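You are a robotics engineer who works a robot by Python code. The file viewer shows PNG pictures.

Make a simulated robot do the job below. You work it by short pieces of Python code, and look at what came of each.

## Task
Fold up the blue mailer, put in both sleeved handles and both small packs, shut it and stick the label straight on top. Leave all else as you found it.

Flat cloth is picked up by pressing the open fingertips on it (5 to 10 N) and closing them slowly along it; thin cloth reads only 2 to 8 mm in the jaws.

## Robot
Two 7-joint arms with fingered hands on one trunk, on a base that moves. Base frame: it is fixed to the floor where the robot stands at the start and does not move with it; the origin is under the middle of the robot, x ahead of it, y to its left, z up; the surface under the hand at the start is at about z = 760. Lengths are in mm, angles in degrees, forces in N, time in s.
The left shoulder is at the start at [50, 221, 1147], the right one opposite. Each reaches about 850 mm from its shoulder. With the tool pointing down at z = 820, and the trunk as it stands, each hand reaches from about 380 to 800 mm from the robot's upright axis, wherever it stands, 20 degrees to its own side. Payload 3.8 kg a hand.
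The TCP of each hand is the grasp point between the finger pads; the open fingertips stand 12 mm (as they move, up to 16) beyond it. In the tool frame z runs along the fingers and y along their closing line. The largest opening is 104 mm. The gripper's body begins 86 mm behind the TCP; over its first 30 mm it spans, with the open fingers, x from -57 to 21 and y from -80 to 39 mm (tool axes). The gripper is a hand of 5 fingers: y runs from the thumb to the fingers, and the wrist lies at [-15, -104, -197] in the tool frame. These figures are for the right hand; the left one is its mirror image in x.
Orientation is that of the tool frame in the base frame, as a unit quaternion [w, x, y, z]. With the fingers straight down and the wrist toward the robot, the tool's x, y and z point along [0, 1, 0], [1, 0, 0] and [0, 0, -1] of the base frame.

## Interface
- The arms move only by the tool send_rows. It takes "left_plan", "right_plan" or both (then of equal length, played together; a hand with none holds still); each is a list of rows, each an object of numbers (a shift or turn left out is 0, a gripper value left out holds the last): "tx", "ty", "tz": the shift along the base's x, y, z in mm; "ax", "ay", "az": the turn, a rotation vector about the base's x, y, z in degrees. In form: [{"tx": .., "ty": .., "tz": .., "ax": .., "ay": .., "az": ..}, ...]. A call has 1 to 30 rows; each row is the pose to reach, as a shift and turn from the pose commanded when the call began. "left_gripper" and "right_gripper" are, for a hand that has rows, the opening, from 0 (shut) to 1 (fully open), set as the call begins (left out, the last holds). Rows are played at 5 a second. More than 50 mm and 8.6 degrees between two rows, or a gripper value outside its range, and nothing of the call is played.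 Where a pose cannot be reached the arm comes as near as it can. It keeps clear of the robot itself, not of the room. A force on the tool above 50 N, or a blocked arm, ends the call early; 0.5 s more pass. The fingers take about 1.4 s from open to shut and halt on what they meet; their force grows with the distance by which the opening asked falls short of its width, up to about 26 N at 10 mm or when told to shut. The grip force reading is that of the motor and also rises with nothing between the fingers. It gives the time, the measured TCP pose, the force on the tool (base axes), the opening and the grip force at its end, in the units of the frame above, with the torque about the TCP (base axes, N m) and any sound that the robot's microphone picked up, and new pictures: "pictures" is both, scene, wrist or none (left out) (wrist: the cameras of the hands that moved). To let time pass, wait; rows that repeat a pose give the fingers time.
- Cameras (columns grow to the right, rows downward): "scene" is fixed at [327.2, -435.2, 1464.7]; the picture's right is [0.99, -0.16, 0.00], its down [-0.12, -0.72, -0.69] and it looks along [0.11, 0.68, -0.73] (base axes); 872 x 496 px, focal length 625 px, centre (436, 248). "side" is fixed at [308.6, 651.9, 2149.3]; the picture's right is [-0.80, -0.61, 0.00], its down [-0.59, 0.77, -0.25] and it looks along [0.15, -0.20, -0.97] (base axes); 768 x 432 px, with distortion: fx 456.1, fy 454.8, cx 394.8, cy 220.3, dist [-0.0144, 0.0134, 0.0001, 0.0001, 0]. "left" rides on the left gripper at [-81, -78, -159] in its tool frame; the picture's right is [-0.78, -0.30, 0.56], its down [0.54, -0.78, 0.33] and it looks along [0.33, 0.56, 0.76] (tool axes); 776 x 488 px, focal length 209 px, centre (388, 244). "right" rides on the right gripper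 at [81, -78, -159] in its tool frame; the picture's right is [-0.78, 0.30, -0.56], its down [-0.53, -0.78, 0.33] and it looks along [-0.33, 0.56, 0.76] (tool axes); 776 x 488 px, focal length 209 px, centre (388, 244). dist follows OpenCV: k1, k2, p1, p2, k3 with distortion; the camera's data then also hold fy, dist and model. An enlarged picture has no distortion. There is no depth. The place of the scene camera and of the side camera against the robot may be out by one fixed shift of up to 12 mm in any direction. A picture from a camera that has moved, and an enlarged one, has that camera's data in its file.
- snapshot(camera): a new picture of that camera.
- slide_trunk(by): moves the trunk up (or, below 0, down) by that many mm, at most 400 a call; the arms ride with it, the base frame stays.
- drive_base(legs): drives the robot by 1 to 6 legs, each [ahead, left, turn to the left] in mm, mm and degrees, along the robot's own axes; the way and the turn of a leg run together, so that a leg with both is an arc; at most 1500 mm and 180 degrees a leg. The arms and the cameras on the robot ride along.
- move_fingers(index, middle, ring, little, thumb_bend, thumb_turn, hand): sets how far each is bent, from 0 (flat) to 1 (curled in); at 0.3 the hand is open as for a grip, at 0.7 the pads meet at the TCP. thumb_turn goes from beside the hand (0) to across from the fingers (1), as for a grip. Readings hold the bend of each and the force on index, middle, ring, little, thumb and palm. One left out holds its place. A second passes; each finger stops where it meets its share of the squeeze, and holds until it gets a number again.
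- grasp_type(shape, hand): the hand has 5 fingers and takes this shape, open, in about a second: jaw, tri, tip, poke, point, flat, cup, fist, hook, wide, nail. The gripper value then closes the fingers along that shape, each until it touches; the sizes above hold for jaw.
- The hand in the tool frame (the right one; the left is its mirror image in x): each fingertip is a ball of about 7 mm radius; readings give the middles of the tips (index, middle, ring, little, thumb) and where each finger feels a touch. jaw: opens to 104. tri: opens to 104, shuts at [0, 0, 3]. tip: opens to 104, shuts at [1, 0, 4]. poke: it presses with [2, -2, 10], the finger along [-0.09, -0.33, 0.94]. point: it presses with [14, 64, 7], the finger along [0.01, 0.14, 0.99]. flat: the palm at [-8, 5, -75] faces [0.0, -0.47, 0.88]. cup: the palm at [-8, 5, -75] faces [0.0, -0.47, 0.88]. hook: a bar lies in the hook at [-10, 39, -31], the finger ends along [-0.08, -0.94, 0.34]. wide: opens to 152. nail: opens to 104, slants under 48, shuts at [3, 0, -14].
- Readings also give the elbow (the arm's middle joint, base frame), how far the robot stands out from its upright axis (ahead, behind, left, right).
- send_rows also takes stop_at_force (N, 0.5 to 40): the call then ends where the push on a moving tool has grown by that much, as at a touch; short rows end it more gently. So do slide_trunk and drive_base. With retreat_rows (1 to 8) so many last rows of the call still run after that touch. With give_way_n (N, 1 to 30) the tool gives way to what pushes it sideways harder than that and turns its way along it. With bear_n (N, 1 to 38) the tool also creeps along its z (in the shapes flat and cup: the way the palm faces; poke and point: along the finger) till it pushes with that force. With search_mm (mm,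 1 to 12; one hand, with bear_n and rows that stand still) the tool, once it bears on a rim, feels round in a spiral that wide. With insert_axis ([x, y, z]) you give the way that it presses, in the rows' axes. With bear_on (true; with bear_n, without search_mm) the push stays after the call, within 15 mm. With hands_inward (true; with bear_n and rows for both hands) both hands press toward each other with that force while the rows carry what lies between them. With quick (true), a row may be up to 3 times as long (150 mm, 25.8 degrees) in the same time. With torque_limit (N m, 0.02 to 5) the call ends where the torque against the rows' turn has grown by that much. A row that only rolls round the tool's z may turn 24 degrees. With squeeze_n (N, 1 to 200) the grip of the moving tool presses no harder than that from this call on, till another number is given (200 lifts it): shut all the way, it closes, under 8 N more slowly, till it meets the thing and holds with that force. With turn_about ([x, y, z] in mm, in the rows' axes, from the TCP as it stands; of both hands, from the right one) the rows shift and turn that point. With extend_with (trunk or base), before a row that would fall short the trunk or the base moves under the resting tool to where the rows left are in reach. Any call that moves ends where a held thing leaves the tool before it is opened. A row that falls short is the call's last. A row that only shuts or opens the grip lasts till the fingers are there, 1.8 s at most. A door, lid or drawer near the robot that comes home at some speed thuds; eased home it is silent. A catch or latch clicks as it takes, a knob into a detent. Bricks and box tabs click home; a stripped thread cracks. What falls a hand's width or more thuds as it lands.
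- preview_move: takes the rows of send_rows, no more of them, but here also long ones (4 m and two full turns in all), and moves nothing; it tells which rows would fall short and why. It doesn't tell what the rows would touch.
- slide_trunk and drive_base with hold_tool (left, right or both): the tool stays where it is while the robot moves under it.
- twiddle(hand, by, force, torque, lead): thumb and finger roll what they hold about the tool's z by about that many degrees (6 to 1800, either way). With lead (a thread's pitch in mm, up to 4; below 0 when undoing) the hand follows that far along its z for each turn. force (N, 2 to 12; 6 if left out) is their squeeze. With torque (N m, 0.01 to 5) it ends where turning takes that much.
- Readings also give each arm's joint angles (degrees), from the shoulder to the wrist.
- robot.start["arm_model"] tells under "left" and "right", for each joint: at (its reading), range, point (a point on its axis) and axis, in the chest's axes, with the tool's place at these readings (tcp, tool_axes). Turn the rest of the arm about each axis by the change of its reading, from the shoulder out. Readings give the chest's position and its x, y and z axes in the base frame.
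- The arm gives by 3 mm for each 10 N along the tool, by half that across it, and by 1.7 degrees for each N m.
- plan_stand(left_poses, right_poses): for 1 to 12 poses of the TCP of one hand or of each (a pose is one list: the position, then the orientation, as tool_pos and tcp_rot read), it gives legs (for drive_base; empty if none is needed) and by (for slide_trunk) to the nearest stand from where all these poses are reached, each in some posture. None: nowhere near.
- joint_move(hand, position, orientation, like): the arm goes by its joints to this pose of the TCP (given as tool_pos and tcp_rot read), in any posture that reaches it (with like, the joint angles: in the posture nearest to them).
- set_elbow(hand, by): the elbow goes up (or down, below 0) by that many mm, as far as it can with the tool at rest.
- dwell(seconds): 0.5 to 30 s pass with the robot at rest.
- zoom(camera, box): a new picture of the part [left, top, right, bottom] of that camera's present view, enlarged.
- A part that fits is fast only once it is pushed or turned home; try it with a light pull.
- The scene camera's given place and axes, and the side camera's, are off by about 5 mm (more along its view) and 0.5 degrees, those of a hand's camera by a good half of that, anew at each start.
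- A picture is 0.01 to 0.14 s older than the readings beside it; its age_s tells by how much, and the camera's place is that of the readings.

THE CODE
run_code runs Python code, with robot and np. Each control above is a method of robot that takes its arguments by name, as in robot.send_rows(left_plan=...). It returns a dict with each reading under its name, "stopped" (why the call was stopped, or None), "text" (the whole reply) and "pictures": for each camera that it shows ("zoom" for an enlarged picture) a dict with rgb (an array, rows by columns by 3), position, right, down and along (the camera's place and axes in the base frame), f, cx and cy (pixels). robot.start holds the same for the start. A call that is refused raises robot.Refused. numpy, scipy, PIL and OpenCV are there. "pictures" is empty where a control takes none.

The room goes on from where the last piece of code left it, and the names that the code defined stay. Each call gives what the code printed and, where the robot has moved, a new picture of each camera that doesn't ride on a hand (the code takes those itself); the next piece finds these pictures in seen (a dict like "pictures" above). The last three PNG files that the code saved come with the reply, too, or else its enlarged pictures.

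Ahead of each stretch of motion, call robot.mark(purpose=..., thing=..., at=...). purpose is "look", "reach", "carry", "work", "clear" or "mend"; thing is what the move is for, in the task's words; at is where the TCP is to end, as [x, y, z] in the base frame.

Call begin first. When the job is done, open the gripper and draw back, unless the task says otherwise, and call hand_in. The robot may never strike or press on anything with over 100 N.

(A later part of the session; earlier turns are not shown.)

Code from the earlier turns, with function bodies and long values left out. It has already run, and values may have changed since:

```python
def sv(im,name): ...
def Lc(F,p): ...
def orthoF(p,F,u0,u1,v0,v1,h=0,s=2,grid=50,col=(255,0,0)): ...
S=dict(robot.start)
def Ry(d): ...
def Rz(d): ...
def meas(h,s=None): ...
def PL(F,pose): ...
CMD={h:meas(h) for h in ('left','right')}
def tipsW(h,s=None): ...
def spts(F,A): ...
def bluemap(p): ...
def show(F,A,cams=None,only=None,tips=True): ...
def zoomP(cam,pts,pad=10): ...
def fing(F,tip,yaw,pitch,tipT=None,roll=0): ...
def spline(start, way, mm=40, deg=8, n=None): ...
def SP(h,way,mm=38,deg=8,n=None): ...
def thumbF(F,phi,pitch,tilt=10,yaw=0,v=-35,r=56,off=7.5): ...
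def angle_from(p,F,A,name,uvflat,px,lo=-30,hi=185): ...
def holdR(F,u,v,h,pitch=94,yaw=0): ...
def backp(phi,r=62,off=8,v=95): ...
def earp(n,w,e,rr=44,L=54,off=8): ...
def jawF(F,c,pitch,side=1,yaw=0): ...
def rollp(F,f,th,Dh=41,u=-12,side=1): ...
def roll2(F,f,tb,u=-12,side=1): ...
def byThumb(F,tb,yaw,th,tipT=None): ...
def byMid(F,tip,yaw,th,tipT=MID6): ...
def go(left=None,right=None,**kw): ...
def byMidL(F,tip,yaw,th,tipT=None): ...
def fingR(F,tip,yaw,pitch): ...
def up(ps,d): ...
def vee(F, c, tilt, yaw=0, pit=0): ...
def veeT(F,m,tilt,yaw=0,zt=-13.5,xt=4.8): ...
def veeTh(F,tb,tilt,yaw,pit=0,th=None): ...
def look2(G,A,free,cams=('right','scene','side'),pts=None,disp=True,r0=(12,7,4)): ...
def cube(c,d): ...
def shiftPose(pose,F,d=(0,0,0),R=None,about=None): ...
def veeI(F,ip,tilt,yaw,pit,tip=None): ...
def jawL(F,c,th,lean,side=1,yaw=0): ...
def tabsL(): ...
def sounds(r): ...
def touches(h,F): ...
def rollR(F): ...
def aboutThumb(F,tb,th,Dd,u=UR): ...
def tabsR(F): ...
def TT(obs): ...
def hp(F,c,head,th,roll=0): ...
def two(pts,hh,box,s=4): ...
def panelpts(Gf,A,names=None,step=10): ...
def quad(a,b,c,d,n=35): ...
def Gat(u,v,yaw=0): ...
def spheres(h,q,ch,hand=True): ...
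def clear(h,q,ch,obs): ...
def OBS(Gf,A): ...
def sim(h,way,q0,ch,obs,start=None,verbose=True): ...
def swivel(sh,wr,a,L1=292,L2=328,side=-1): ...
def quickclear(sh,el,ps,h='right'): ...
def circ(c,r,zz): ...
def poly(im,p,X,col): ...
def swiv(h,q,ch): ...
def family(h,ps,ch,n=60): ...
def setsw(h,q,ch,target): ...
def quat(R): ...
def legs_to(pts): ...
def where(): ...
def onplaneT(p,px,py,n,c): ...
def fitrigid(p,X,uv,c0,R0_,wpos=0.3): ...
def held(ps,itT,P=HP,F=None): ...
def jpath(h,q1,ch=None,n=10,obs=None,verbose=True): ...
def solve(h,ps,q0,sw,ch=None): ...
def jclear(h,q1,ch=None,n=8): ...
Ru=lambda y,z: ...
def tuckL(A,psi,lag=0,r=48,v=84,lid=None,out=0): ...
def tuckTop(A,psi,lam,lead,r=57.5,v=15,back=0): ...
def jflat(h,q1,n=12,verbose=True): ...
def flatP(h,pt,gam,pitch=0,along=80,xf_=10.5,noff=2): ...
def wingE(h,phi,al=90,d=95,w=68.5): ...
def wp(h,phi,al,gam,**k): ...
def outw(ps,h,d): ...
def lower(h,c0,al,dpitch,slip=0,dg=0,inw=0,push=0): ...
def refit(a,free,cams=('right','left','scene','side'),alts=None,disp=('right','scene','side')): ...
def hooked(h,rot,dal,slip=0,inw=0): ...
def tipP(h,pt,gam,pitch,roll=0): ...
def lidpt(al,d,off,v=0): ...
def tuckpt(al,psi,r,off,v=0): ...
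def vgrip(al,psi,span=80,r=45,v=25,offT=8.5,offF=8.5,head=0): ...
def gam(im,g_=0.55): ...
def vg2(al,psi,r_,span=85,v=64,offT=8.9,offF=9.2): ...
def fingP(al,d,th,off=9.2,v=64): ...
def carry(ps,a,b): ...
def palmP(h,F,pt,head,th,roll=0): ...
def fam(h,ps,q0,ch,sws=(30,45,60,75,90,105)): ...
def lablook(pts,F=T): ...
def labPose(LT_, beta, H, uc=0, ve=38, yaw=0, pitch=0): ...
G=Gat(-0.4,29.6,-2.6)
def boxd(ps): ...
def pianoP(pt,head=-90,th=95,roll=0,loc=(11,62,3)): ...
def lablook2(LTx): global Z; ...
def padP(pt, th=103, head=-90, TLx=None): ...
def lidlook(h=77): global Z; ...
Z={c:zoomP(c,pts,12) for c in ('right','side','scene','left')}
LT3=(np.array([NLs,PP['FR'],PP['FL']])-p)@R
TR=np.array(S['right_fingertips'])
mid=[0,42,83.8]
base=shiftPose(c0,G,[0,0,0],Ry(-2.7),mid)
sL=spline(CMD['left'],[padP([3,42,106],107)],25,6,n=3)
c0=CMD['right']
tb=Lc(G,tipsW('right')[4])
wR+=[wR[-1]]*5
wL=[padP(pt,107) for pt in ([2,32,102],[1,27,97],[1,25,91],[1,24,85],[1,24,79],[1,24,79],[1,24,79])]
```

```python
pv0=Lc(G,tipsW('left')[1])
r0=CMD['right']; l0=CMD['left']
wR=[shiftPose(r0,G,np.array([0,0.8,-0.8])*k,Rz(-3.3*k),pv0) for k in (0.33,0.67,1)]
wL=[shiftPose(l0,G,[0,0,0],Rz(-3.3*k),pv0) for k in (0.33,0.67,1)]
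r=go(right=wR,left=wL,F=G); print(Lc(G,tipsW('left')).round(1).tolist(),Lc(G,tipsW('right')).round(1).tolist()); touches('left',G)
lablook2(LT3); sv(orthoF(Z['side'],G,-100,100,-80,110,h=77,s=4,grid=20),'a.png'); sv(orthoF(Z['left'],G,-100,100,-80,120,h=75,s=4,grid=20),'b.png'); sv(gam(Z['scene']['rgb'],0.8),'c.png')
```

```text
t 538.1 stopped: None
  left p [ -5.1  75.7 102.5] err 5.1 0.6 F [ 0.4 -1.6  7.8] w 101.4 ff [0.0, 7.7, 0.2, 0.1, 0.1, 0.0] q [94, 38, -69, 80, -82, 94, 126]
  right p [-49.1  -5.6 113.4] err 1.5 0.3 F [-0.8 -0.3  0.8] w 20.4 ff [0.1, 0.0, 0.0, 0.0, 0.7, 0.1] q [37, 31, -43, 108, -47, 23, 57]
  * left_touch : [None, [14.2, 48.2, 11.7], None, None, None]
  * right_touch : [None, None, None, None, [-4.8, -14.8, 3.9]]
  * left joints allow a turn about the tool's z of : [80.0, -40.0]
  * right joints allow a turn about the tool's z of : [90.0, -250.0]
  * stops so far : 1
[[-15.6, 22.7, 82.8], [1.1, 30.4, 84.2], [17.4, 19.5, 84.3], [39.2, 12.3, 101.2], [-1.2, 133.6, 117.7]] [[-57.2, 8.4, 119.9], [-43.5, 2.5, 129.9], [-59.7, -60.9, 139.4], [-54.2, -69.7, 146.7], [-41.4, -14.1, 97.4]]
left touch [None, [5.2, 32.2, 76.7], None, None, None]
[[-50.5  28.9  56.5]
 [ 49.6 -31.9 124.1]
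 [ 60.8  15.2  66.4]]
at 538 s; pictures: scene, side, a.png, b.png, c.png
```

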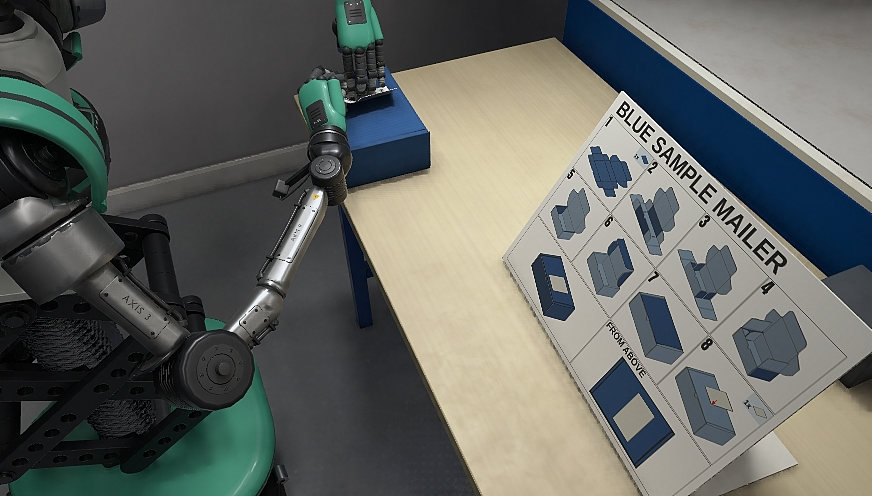

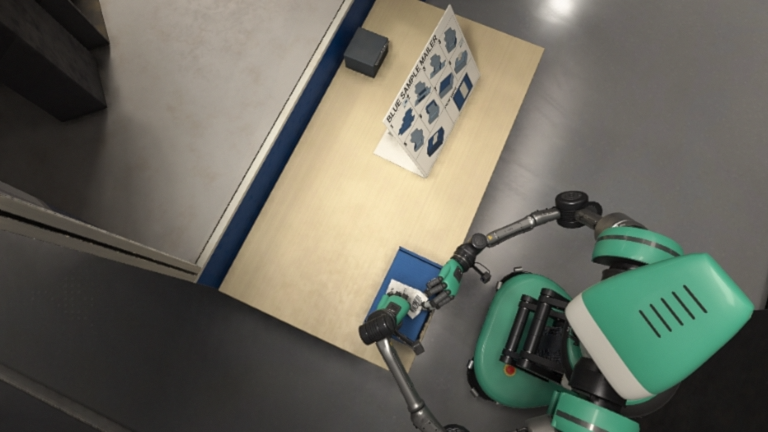

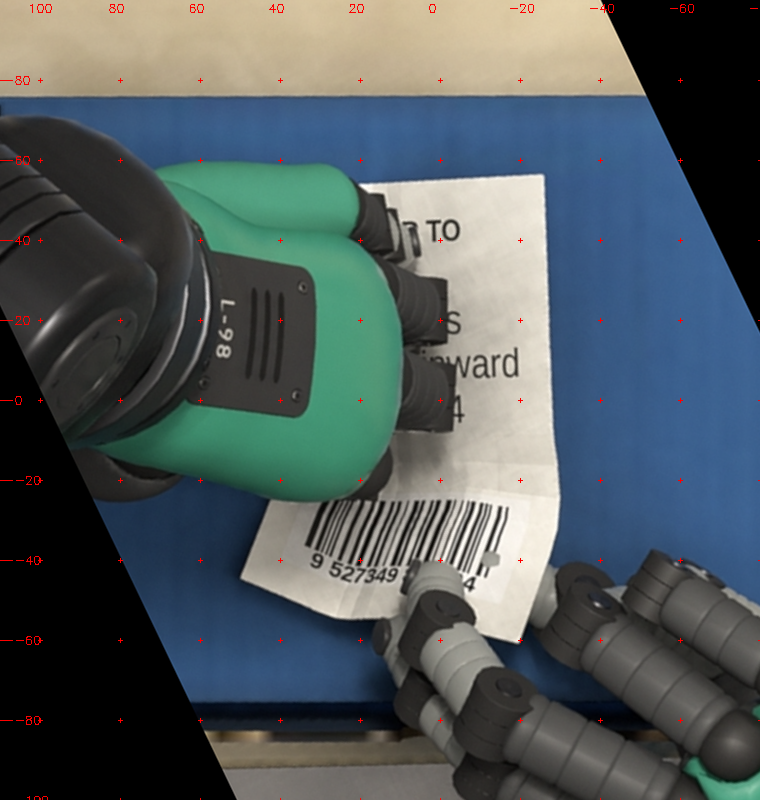

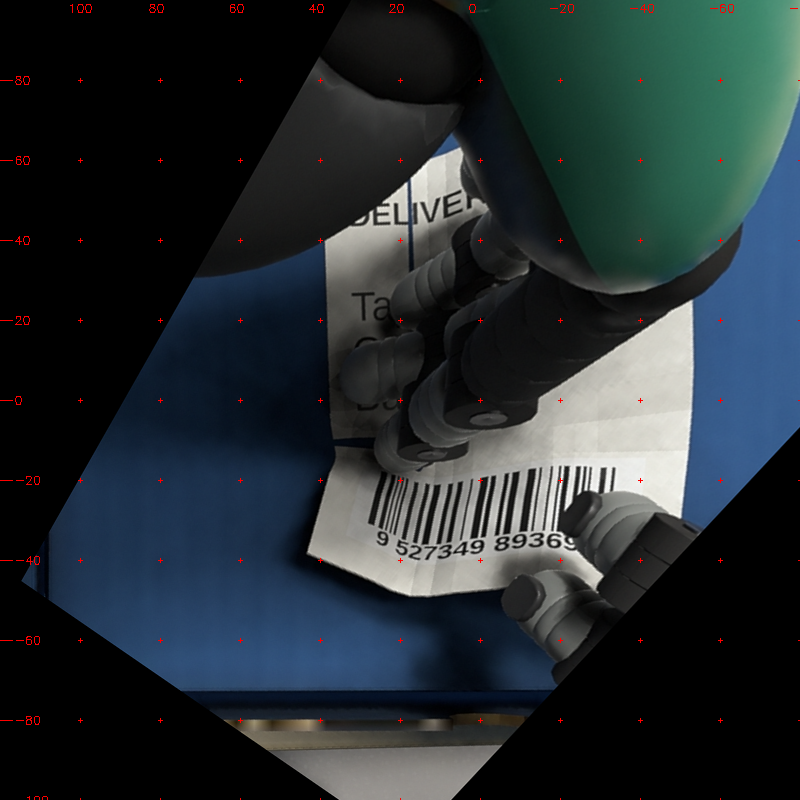

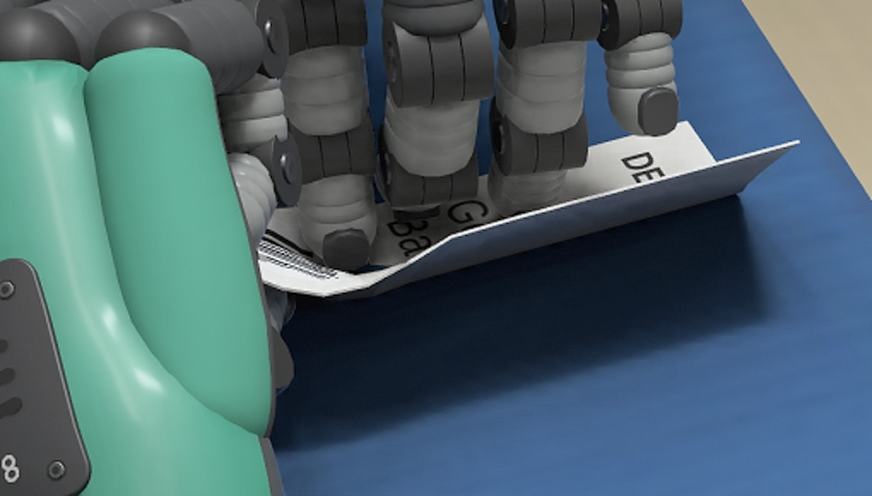

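```python
r0=CMD['right']; l0=CMD['left']; dv=np.array([-0.76,-0.65,0.0])
wR=[shiftPose(r0,G,dv*s_) for s_ in (1,4,8,12,17,23)]
wL=[shiftPose(l0,G,[0,0,-2.5])]*6
print([boxd(p_).min() for p_ in wR])
robot.mark(purpose='clear',thing='label',at=wR[-1][0].tolist())
r=go(right=wR,left=wL,F=G,stop_at_force=10); print(Lc(G,tipsW('left')).round(1).tolist(),Lc(G,tipsW('right')).round(1).tolist()); touches('left',G)
def lab3():
    lablook2(LT3); sv(orthoF(Z['side'],G,-100,100,-80,110,h=77,s=4,grid=20),'a.png'); sv(orthoF(Z['left'],G,-100,100,-80,120,h=75,s=4,grid=20),'b.png'); sv(gam(Z['scene']['rgb'],0.8),'c.png')
lab3()
```

```text
[np.int64(10), np.int64(10), np.int64(10), np.int64(10), np.int64(10), np.int64(10)]
t 539.9 stopped: None
  left p [ -5.4  75.4 102. ] err 7.0 1.1 F [-3.  -2.6 11.3] w 101.4 ff [0.0, 9.3, 2.5, 0.0, 0.0, 0.1] q [93, 38, -68, 80, -82, 93, 126]
  right p [-63.1 -16.  111.6] err 5.1 0.3 F [ 4.1  4.2 -3.9] w 19.2 ff [0.1, 0.0, 0.0, 0.0, 0.4, 0.0] q [34, 34, -42, 112, -47, 23, 56]
  * left_touch : [None, [12.1, 46.1, 12.5], [32.4, 60.9, 6.3], None, None]
  * right_touch : [None, None, None, None, [-0.8, -13.4, 5.3]]
  * left joints allow a turn about the tool's z of : [80.0, -40.0]
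  * right joints allow a turn about the tool's z of : [90.0, -250.0]
  * stops so far : 1
[[-16.2, 24.3, 84.6], [-1.1, 31.9, 85.4], [17.9, 18.7, 85.9], [39.0, 11.0, 103.0], [-0.9, 133.5, 116.6]] [[-71.2, -2.0, 118.1], [-57.5, -7.9, 128.1], [-73.7, -71.3, 137.6], [-68.2, -80.1, 144.9], [-54.7, -24.2, 95.1]]
left touch [None, [2.6, 33.9, 76.6], [21.9, 16.8, 77.3], None, None]
[[-64.5  18.5  54.7]
 [ 35.7 -42.3 122.3]
 [ 46.9   4.8  64.6]]
at 540 s; pictures: scene, side, a.png, b.png, c.png
```

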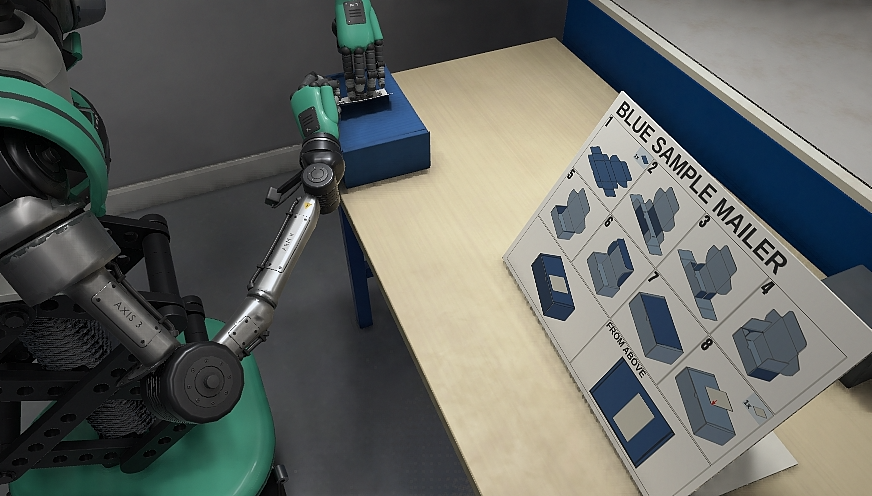

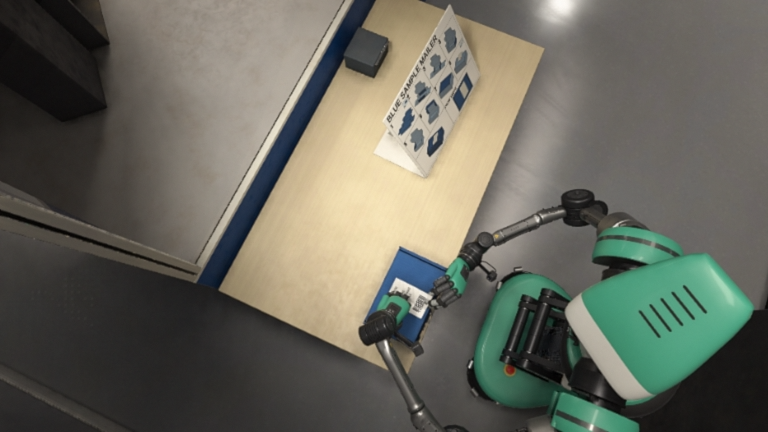

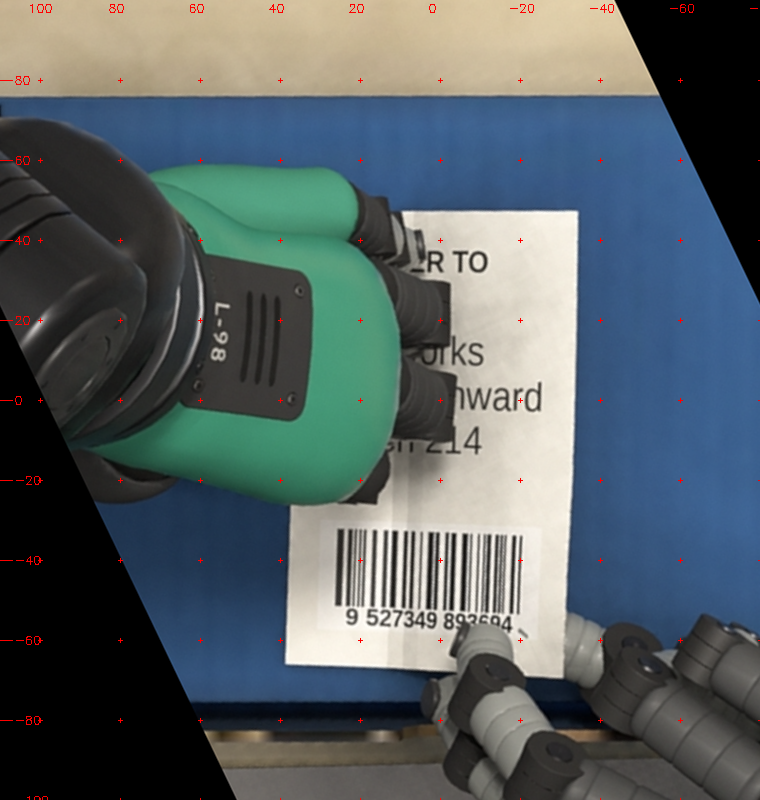

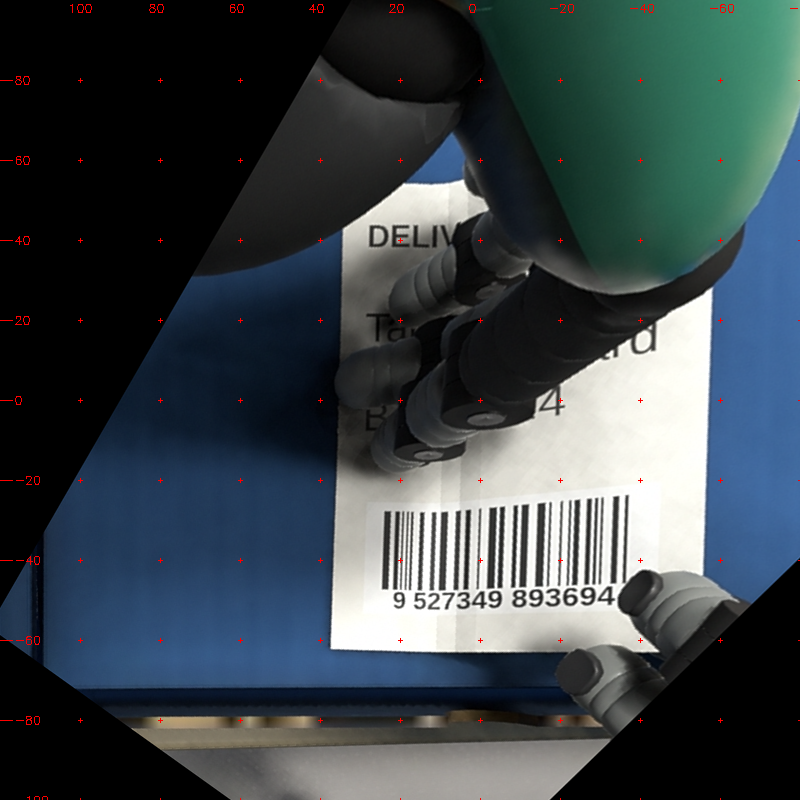

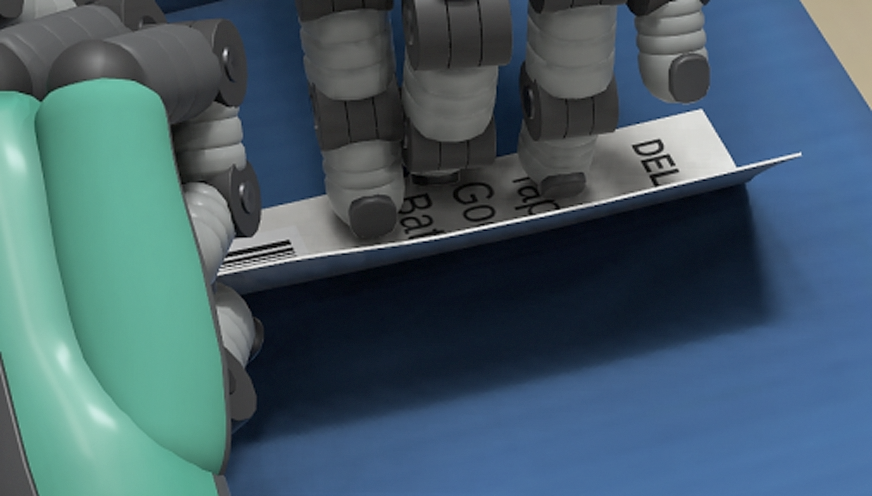

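```python
r0=meas('right'); l0=CMD['left']
wR=[shiftPose(r0,G,d) for d in ([2,2,0.5],[6,4,1],[10,6,1],[13,7,1])]
wL=[shiftPose(l0,G,d) for d in ([0,0,6],[0,-1,10.5],[0,-3,11],[0,-4,11])]
robot.mark(purpose='mend',thing='label',at=wR[-1][0].tolist())
r=go(right=wR,left=wL,F=G); print(Lc(G,tipsW('left')).round(1).tolist(),Lc(G,tipsW('right')).round(1).tolist()); touches('left',G)
lab3()
```

```text
t 541.9 stopped: None
  left p [ -4.   74.3 106.8] err 2.2 0.6 F [-0.1 -0.4 -0.3] w 101.4 ff [0.0, 0.1, 0.0, 0.1, 0.0, 0.0] q [94, 37, -69, 79, -82, 95, 127]
  right p [-50.   -9.5 111.4] err 1.3 0.2 F [-0.1  0.7  0.2] w 18.0 ff [0.0, 0.1, 0.0, 0.1, 0.4, 0.1] q [36, 32, -43, 109, -47, 24, 57]
  * right_touch : [None, None, None, None, [-2.4, -14.2, 5.5]]
  * left joints allow a turn about the tool's z of : [80.0, -40.0]
  * right joints allow a turn about the tool's z of : [90.0, -250.0]
  * stops so far : 1
[[-14.5, 21.1, 86.6], [1.4, 32.7, 88.1], [19.5, 18.2, 87.8], [40.8, 9.5, 104.6], [0.3, 132.0, 122.9]] [[-58.1, 4.5, 117.9], [-44.4, -1.4, 127.9], [-60.5, -64.8, 137.4], [-55.0, -73.5, 144.8], [-41.4, -18.5, 93.0]]
left touch [None, [4.1, 33.6, 80.3], [23.6, 16.5, 80.4], None, None]
[[-51.6  25.   54.4]
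 [ 48.8 -35.7 121.8]
 [ 59.8  11.4  64.1]]
at 542 s; pictures: scene, side, a.png, b.png, c.png
```

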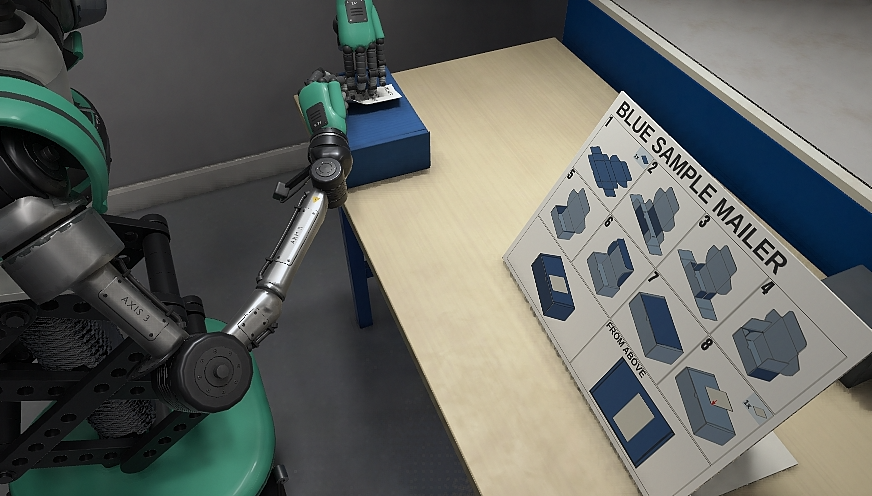

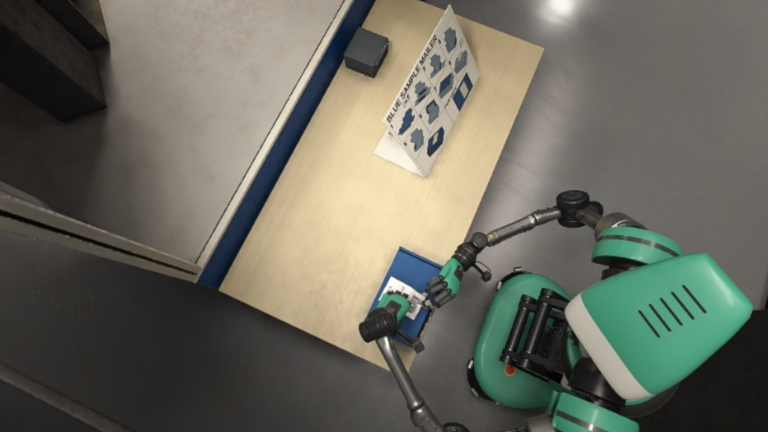

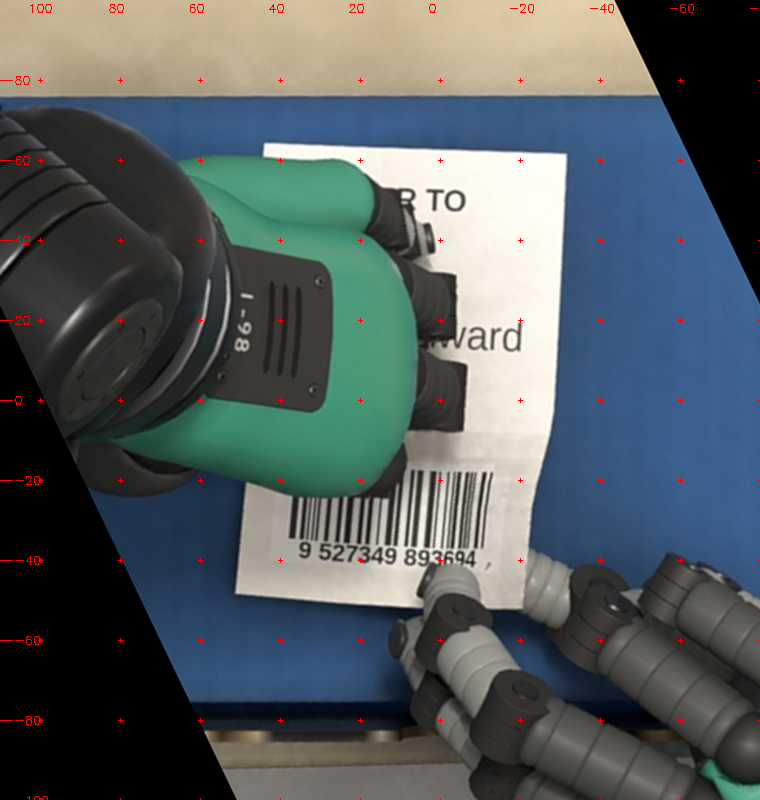

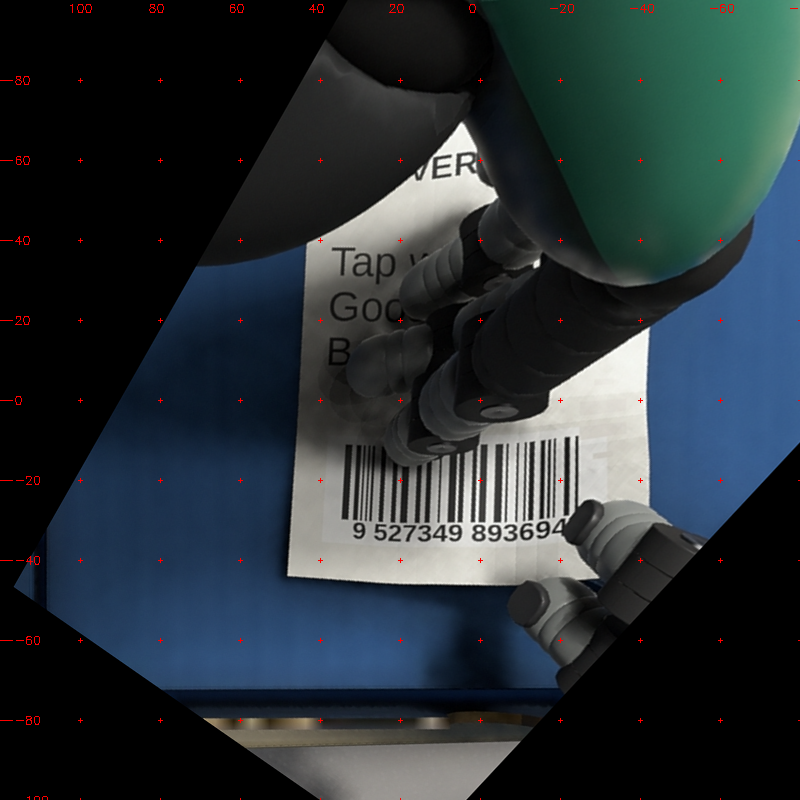

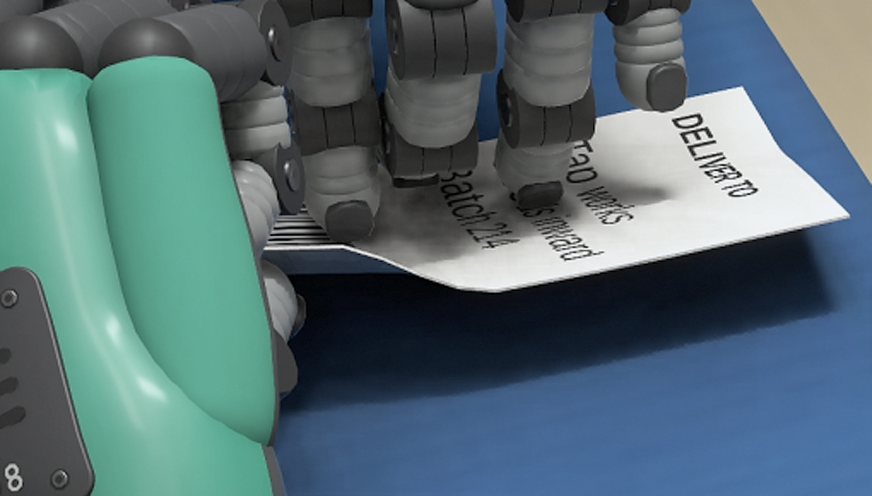

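```python
r0=meas('right'); l0=CMD['left']; tb=np.array([-41,-14,100.])
wR=[shiftPose(r0,G,np.array([-6.5,-10,0.5])*k,Rz(3.0*k),tb) for k in (0.25,0.5,0.75,1)]
wL=[shiftPose(l0,G,np.array([5,-2,0.5])*k,Rz(3.3*k),[2,25,85]) for k in (0.25,0.5,0.75,1)]
print(boxd(wR[-1]))
r=go(right=wR,left=wL,F=G); print(Lc(G,tipsW('left')).round(1).tolist(),Lc(G,tipsW('right')).round(1).tolist()); touches('left',G)
lab3()
```

```text
[10  8  9 12 26 24 43 74 79 55 62]
t 543.1 stopped: None
  left p [ -1.9  68.4 107.2] err 2.9 0.6 F [ 0.1 -0.1  0.5] w 101.4 ff [0.1, 0.0, 0.0, 0.0, 0.0, 0.0] q [94, 37, -69, 80, -83, 94, 130]
  right p [-55.8 -21.  112. ] err 1.3 0.2 F [-0.1 -0.1  0.5] w 20.7 ff [0.0, 0.0, 0.0, 0.0, 0.4, 0.0] q [36, 33, -41, 108, -45, 29, 57]
  * right_touch : [None, None, None, None, [-2.3, -13.0, 5.4]]
  * left joints allow a turn about the tool's z of : [70.0, -40.0]
  * right joints allow a turn about the tool's z of : [110.0, -240.0]
  * stops so far : 1
[[-9.5, 14.7, 87.1], [5.7, 27.1, 88.5], [24.5, 13.6, 88.2], [46.4, 6.2, 105.0], [-0.9, 126.2, 123.2]] [[-64.7, -7.4, 118.5], [-50.7, -12.5, 128.5], [-63.2, -76.8, 138.0], [-57.2, -85.2, 145.3], [-47.8, -28.8, 95.5]]
left touch [None, [8.4, 28.1, 80.8], [28.7, 12.2, 80.8], None, None]
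[[-59.4  13.4  55.1]
 [ 44.3 -41.7 122.2]
 [ 52.5   6.1  64.5]]
at 543 s; pictures: scene, side, a.png, b.png, c.png
```

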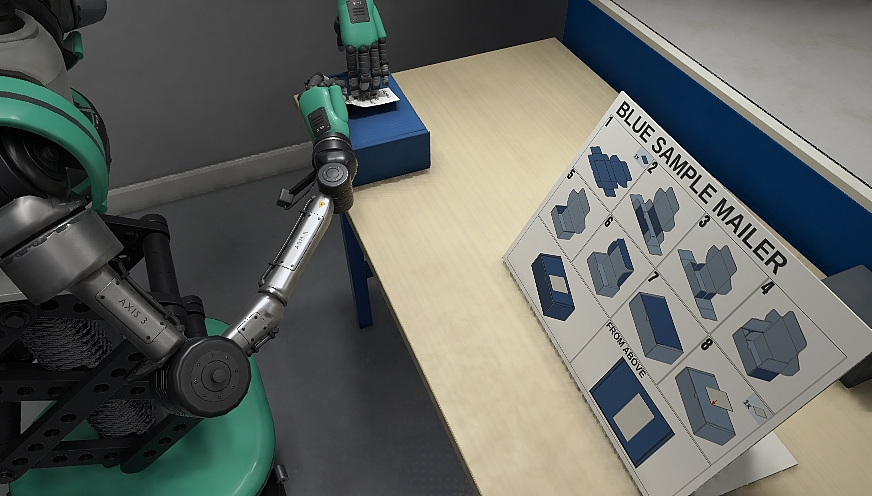

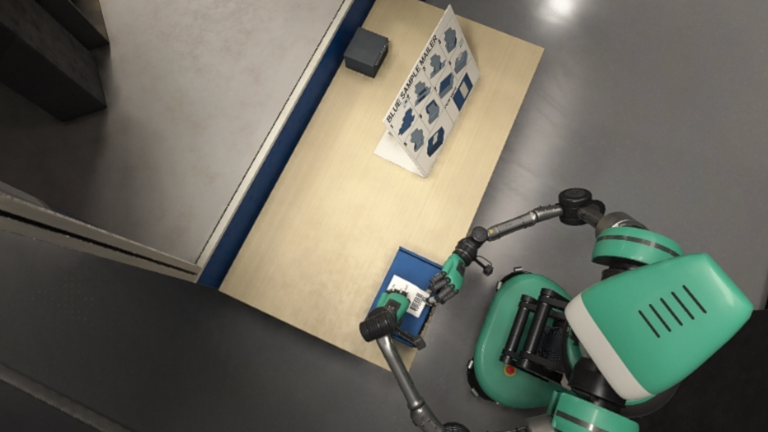

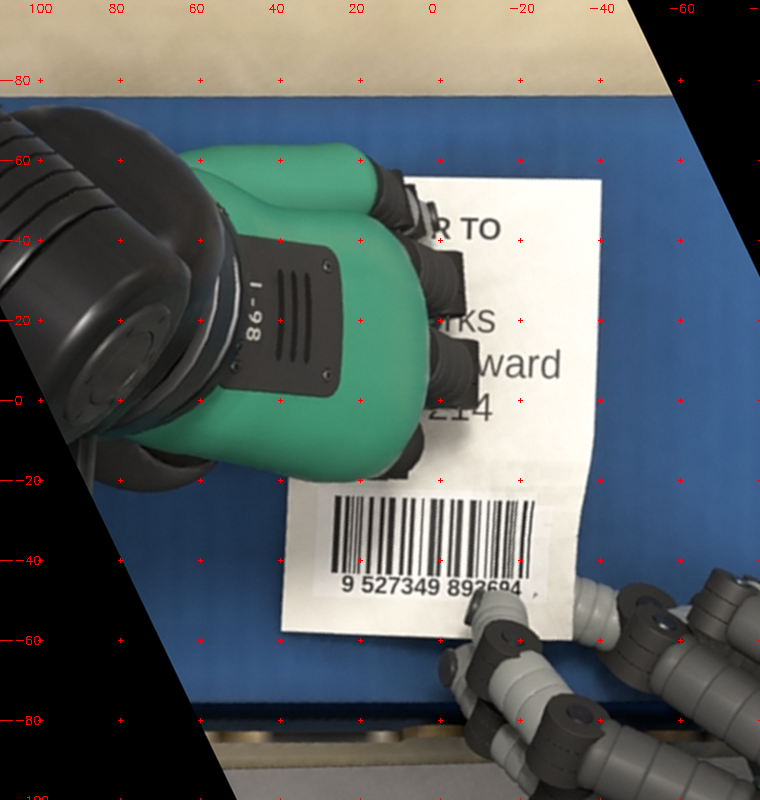

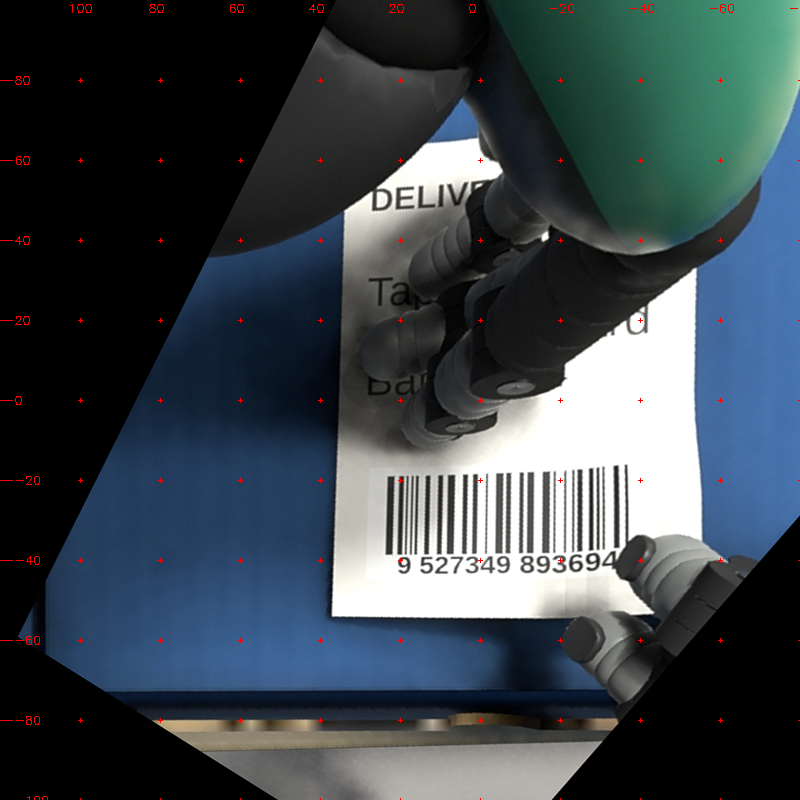

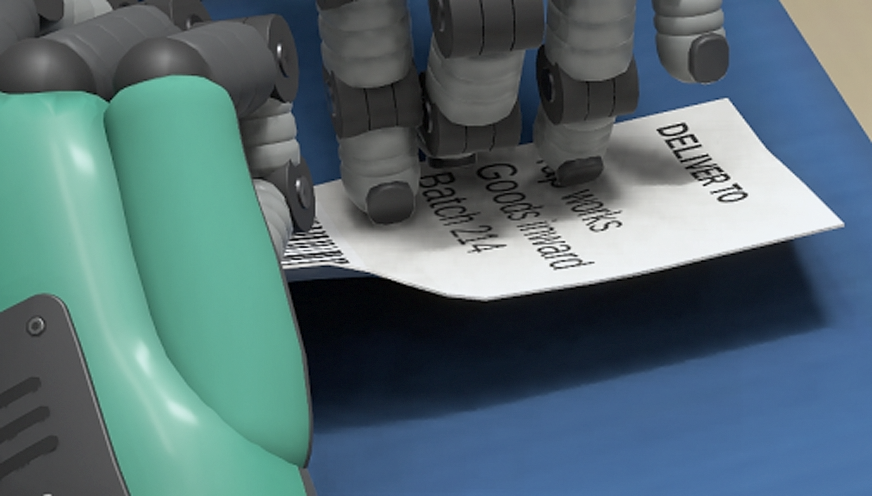

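```python
l0=CMD['left']
wL=[shiftPose(l0,G,[0,1.5,d]) for d in (-4,-8,-10.5)]
robot.mark(purpose='work',thing='label',at=wL[-1][0].tolist())
r=go(left=wL,F=G,stop_at_force=24)
r0=CMD['right']; yG=PL(G,r0)[1][:,1]; print(yG)
wR=[shiftPose(r0,G,yG*s_) for s_ in (4,10,16,19.5)]
robot.mark(purpose='clear',thing='label',at=wR[-1][0].tolist())
r=go(right=wR,right_gripper=0.6,F=G); print(Lc(G,tipsW('left')).round(1).tolist(),Lc(G,tipsW('right')).round(1).tolist()); touches('left',G); touches('right',G)
lab3()
```

```text
t 544.2 stopped: None
  left p [ -2.6  72.5 103.1] err 6.9 0.8 F [ 0.1  0.1 11.4] w 101.4 ff [0.1, 0.1, 10.6, 0.1, 0.0, 0.1] q [93, 38, -69, 80, -83, 92, 129]
  right p [-56.6 -20.  110.7] err 1.2 0.2 F [-0.3  0.5  0.1] w 17.4 ff [0.0, 0.0, 0.0, 0.0, 0.4, 0.0] q [36, 33, -41, 108, -45, 29, 57]
  * left_touch : [None, None, [31.0, 61.1, 6.9], None, None]
  * right_touch : [None, None, None, None, [-2.6, -12.3, 7.4]]
  * left joints allow a turn about the tool's z of : [80.0, -40.0]
  * stops so far : 1
[-0.32605229  0.53176427  0.78161158]
t 545.5 stopped: None
  left p [ -2.7  72.2 103. ] err 6.8 1.0 F [-1.5  1.3 10.5] w 101.4 ff [0.0, 0.2, 10.0, 0.0, 0.1, 0.0] q [93, 38, -68, 80, -83, 92, 129]
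  right p [-63.4  -9.6 125.8] err 1.4 0.1 F [ 0.9 -0.3  0. ] w 68.6 ff [0.0, 0.0, 0.1, 0.0, 0.1, 0.0] q [38, 34, -43, 111, -46, 25, 59]
  * left_touch : [None, None, [31.4, 60.8, 8.0], None, None]
  * right joints allow a turn about the tool's z of : [110.0, -250.0]
  * stops so far : 1
[[-10.1, 18.1, 84.0], [5.2, 30.5, 85.4], [23.4, 16.6, 85.9], [45.5, 9.9, 102.9], [-1.7, 130.4, 117.7]] [[-80.4, 17.0, 148.8], [-66.3, 10.8, 159.4], [-71.0, -65.4, 151.9], [-65.0, -73.8, 159.3], [-46.7, -32.9, 88.6]]
left touch [None, None, [27.2, 15.9, 76.8], None, None]
right touch [None, None, None, None, [-53.5, -11.1, 115.2]]
[[-66.7  24.7  68.8]
 [ 36.6 -30.6 136.4]
 [ 45.2  17.   78.6]]
at 546 s; pictures: scene, side, a.png, b.png, c.png
```

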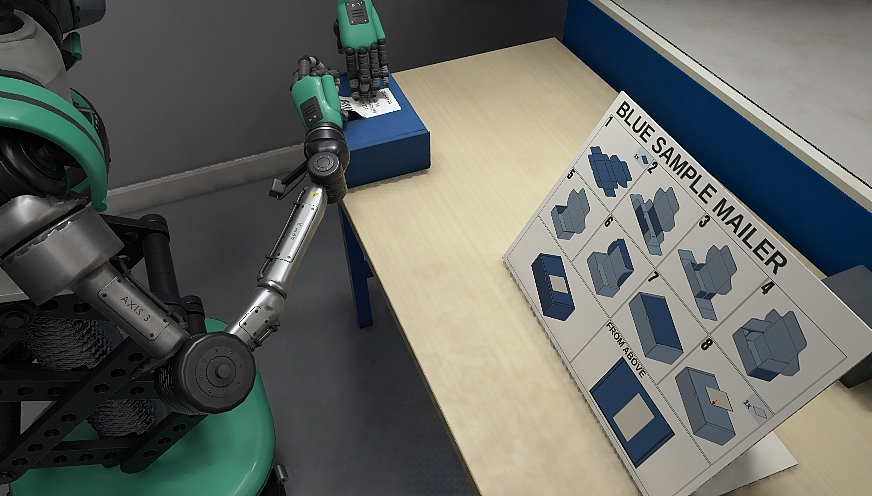

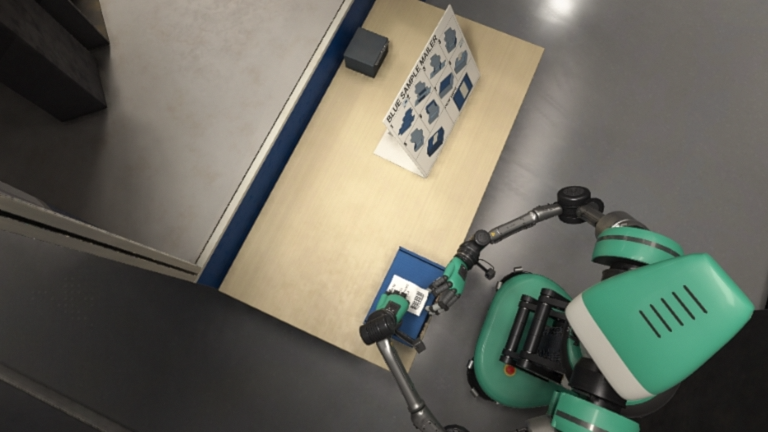

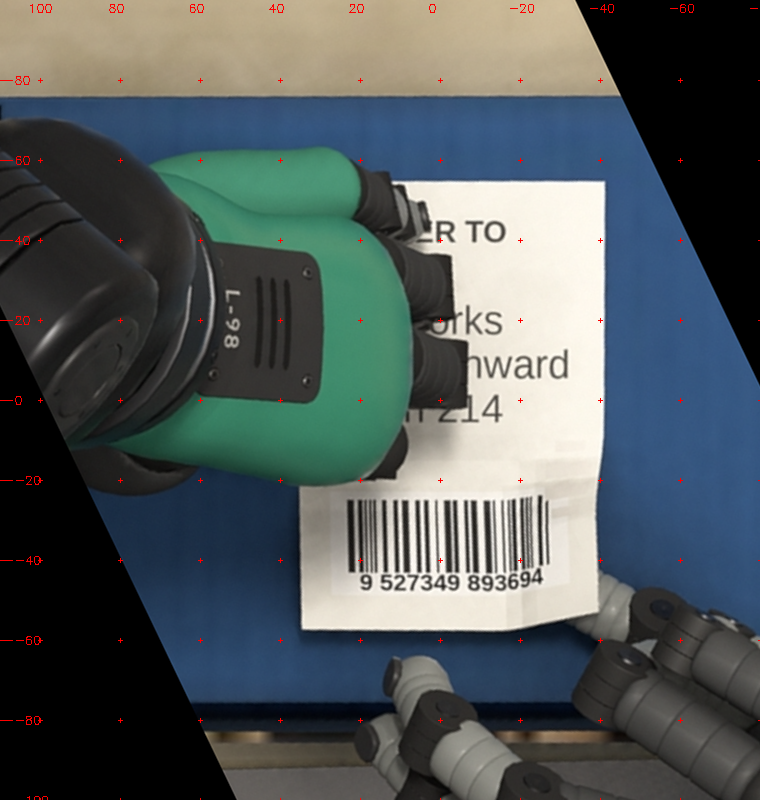

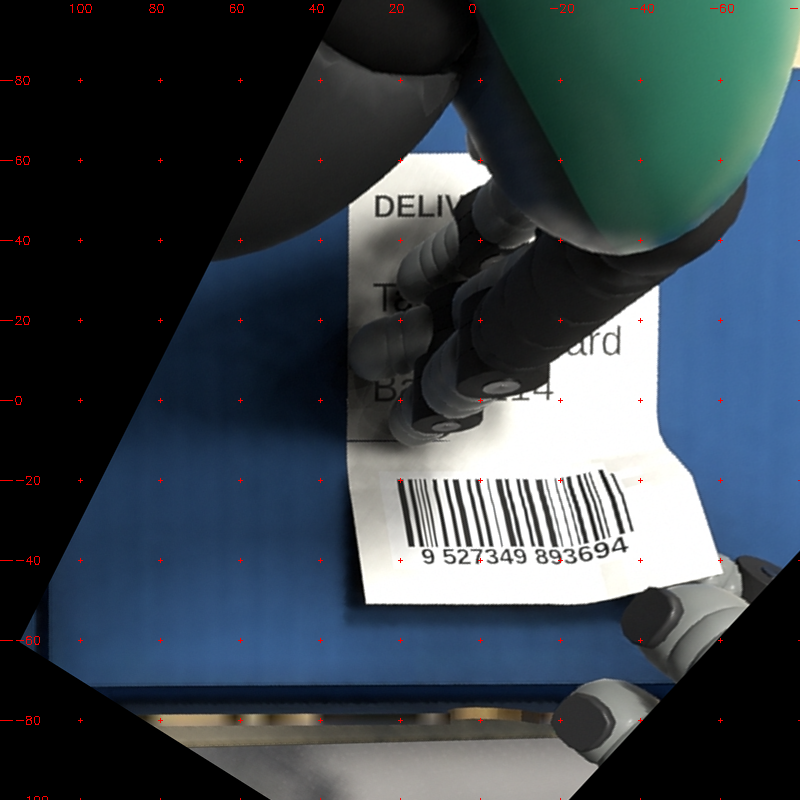

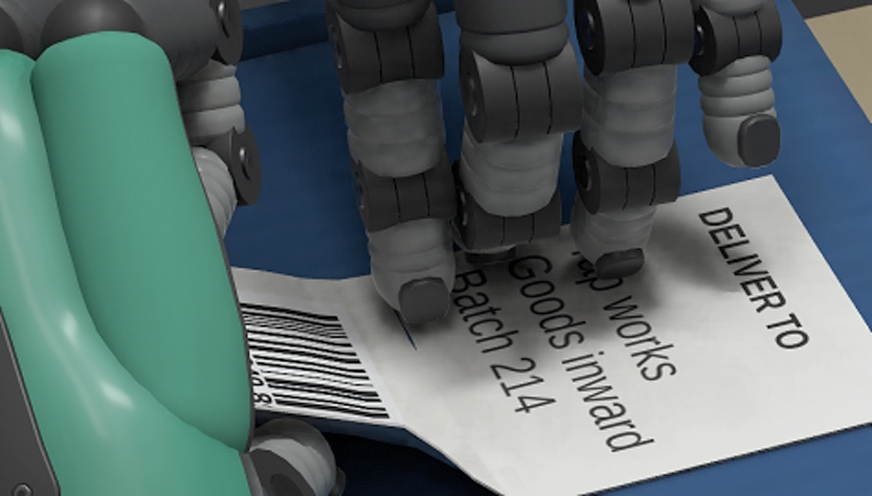

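```python
r0=CMD['right']
wR=[shiftPose(r0,G,d) for d in ([-2,-5,0],[-5,-12,0.5],[-9,-21,2],[-14,-32,6],[-20,-45,13])]
print([boxd(p_).min() for p_ in wR])
robot.mark(purpose='clear',thing='label',at=wR[-1][0].tolist())
r=go(right=wR,F=G,stop_at_force=3.5); touches('left',G)
lidlook(); sv(orthoF(Z['left'],G,-100,100,-80,120,h=75,s=4,grid=20),'c.png')
```

```text
[np.int64(23), np.int64(24), np.int64(25), np.int64(29), np.int64(36)]
t 548.8 stopped: None
  left p [ -2.6  72.6 103. ] err 6.9 1.0 F [0.3 0.5 9.7] w 101.4 ff [0.0, 0.0, 10.0, 0.0, 0.1, 0.0] q [93, 38, -68, 80, -83, 92, 129]
  right p [-84.  -56.7 138.2] err 2.9 0.2 F [ 0.8 -0.3 -0.1] w 62.0 ff [0.0, 0.0, 0.1, 0.0, 0.1, 0.0] q [31, 41, -36, 119, -44, 28, 60]
  * left_touch : [None, None, [31.1, 60.5, 6.6], None, None]
  * right joints allow a turn about the tool's z of : [120.0, -210.0]
  * stops so far : 1
left touch [None, None, [27.0, 16.2, 78.3], None, None]
at 549 s; pictures: scene, side, a.png, b.png, c.png
```

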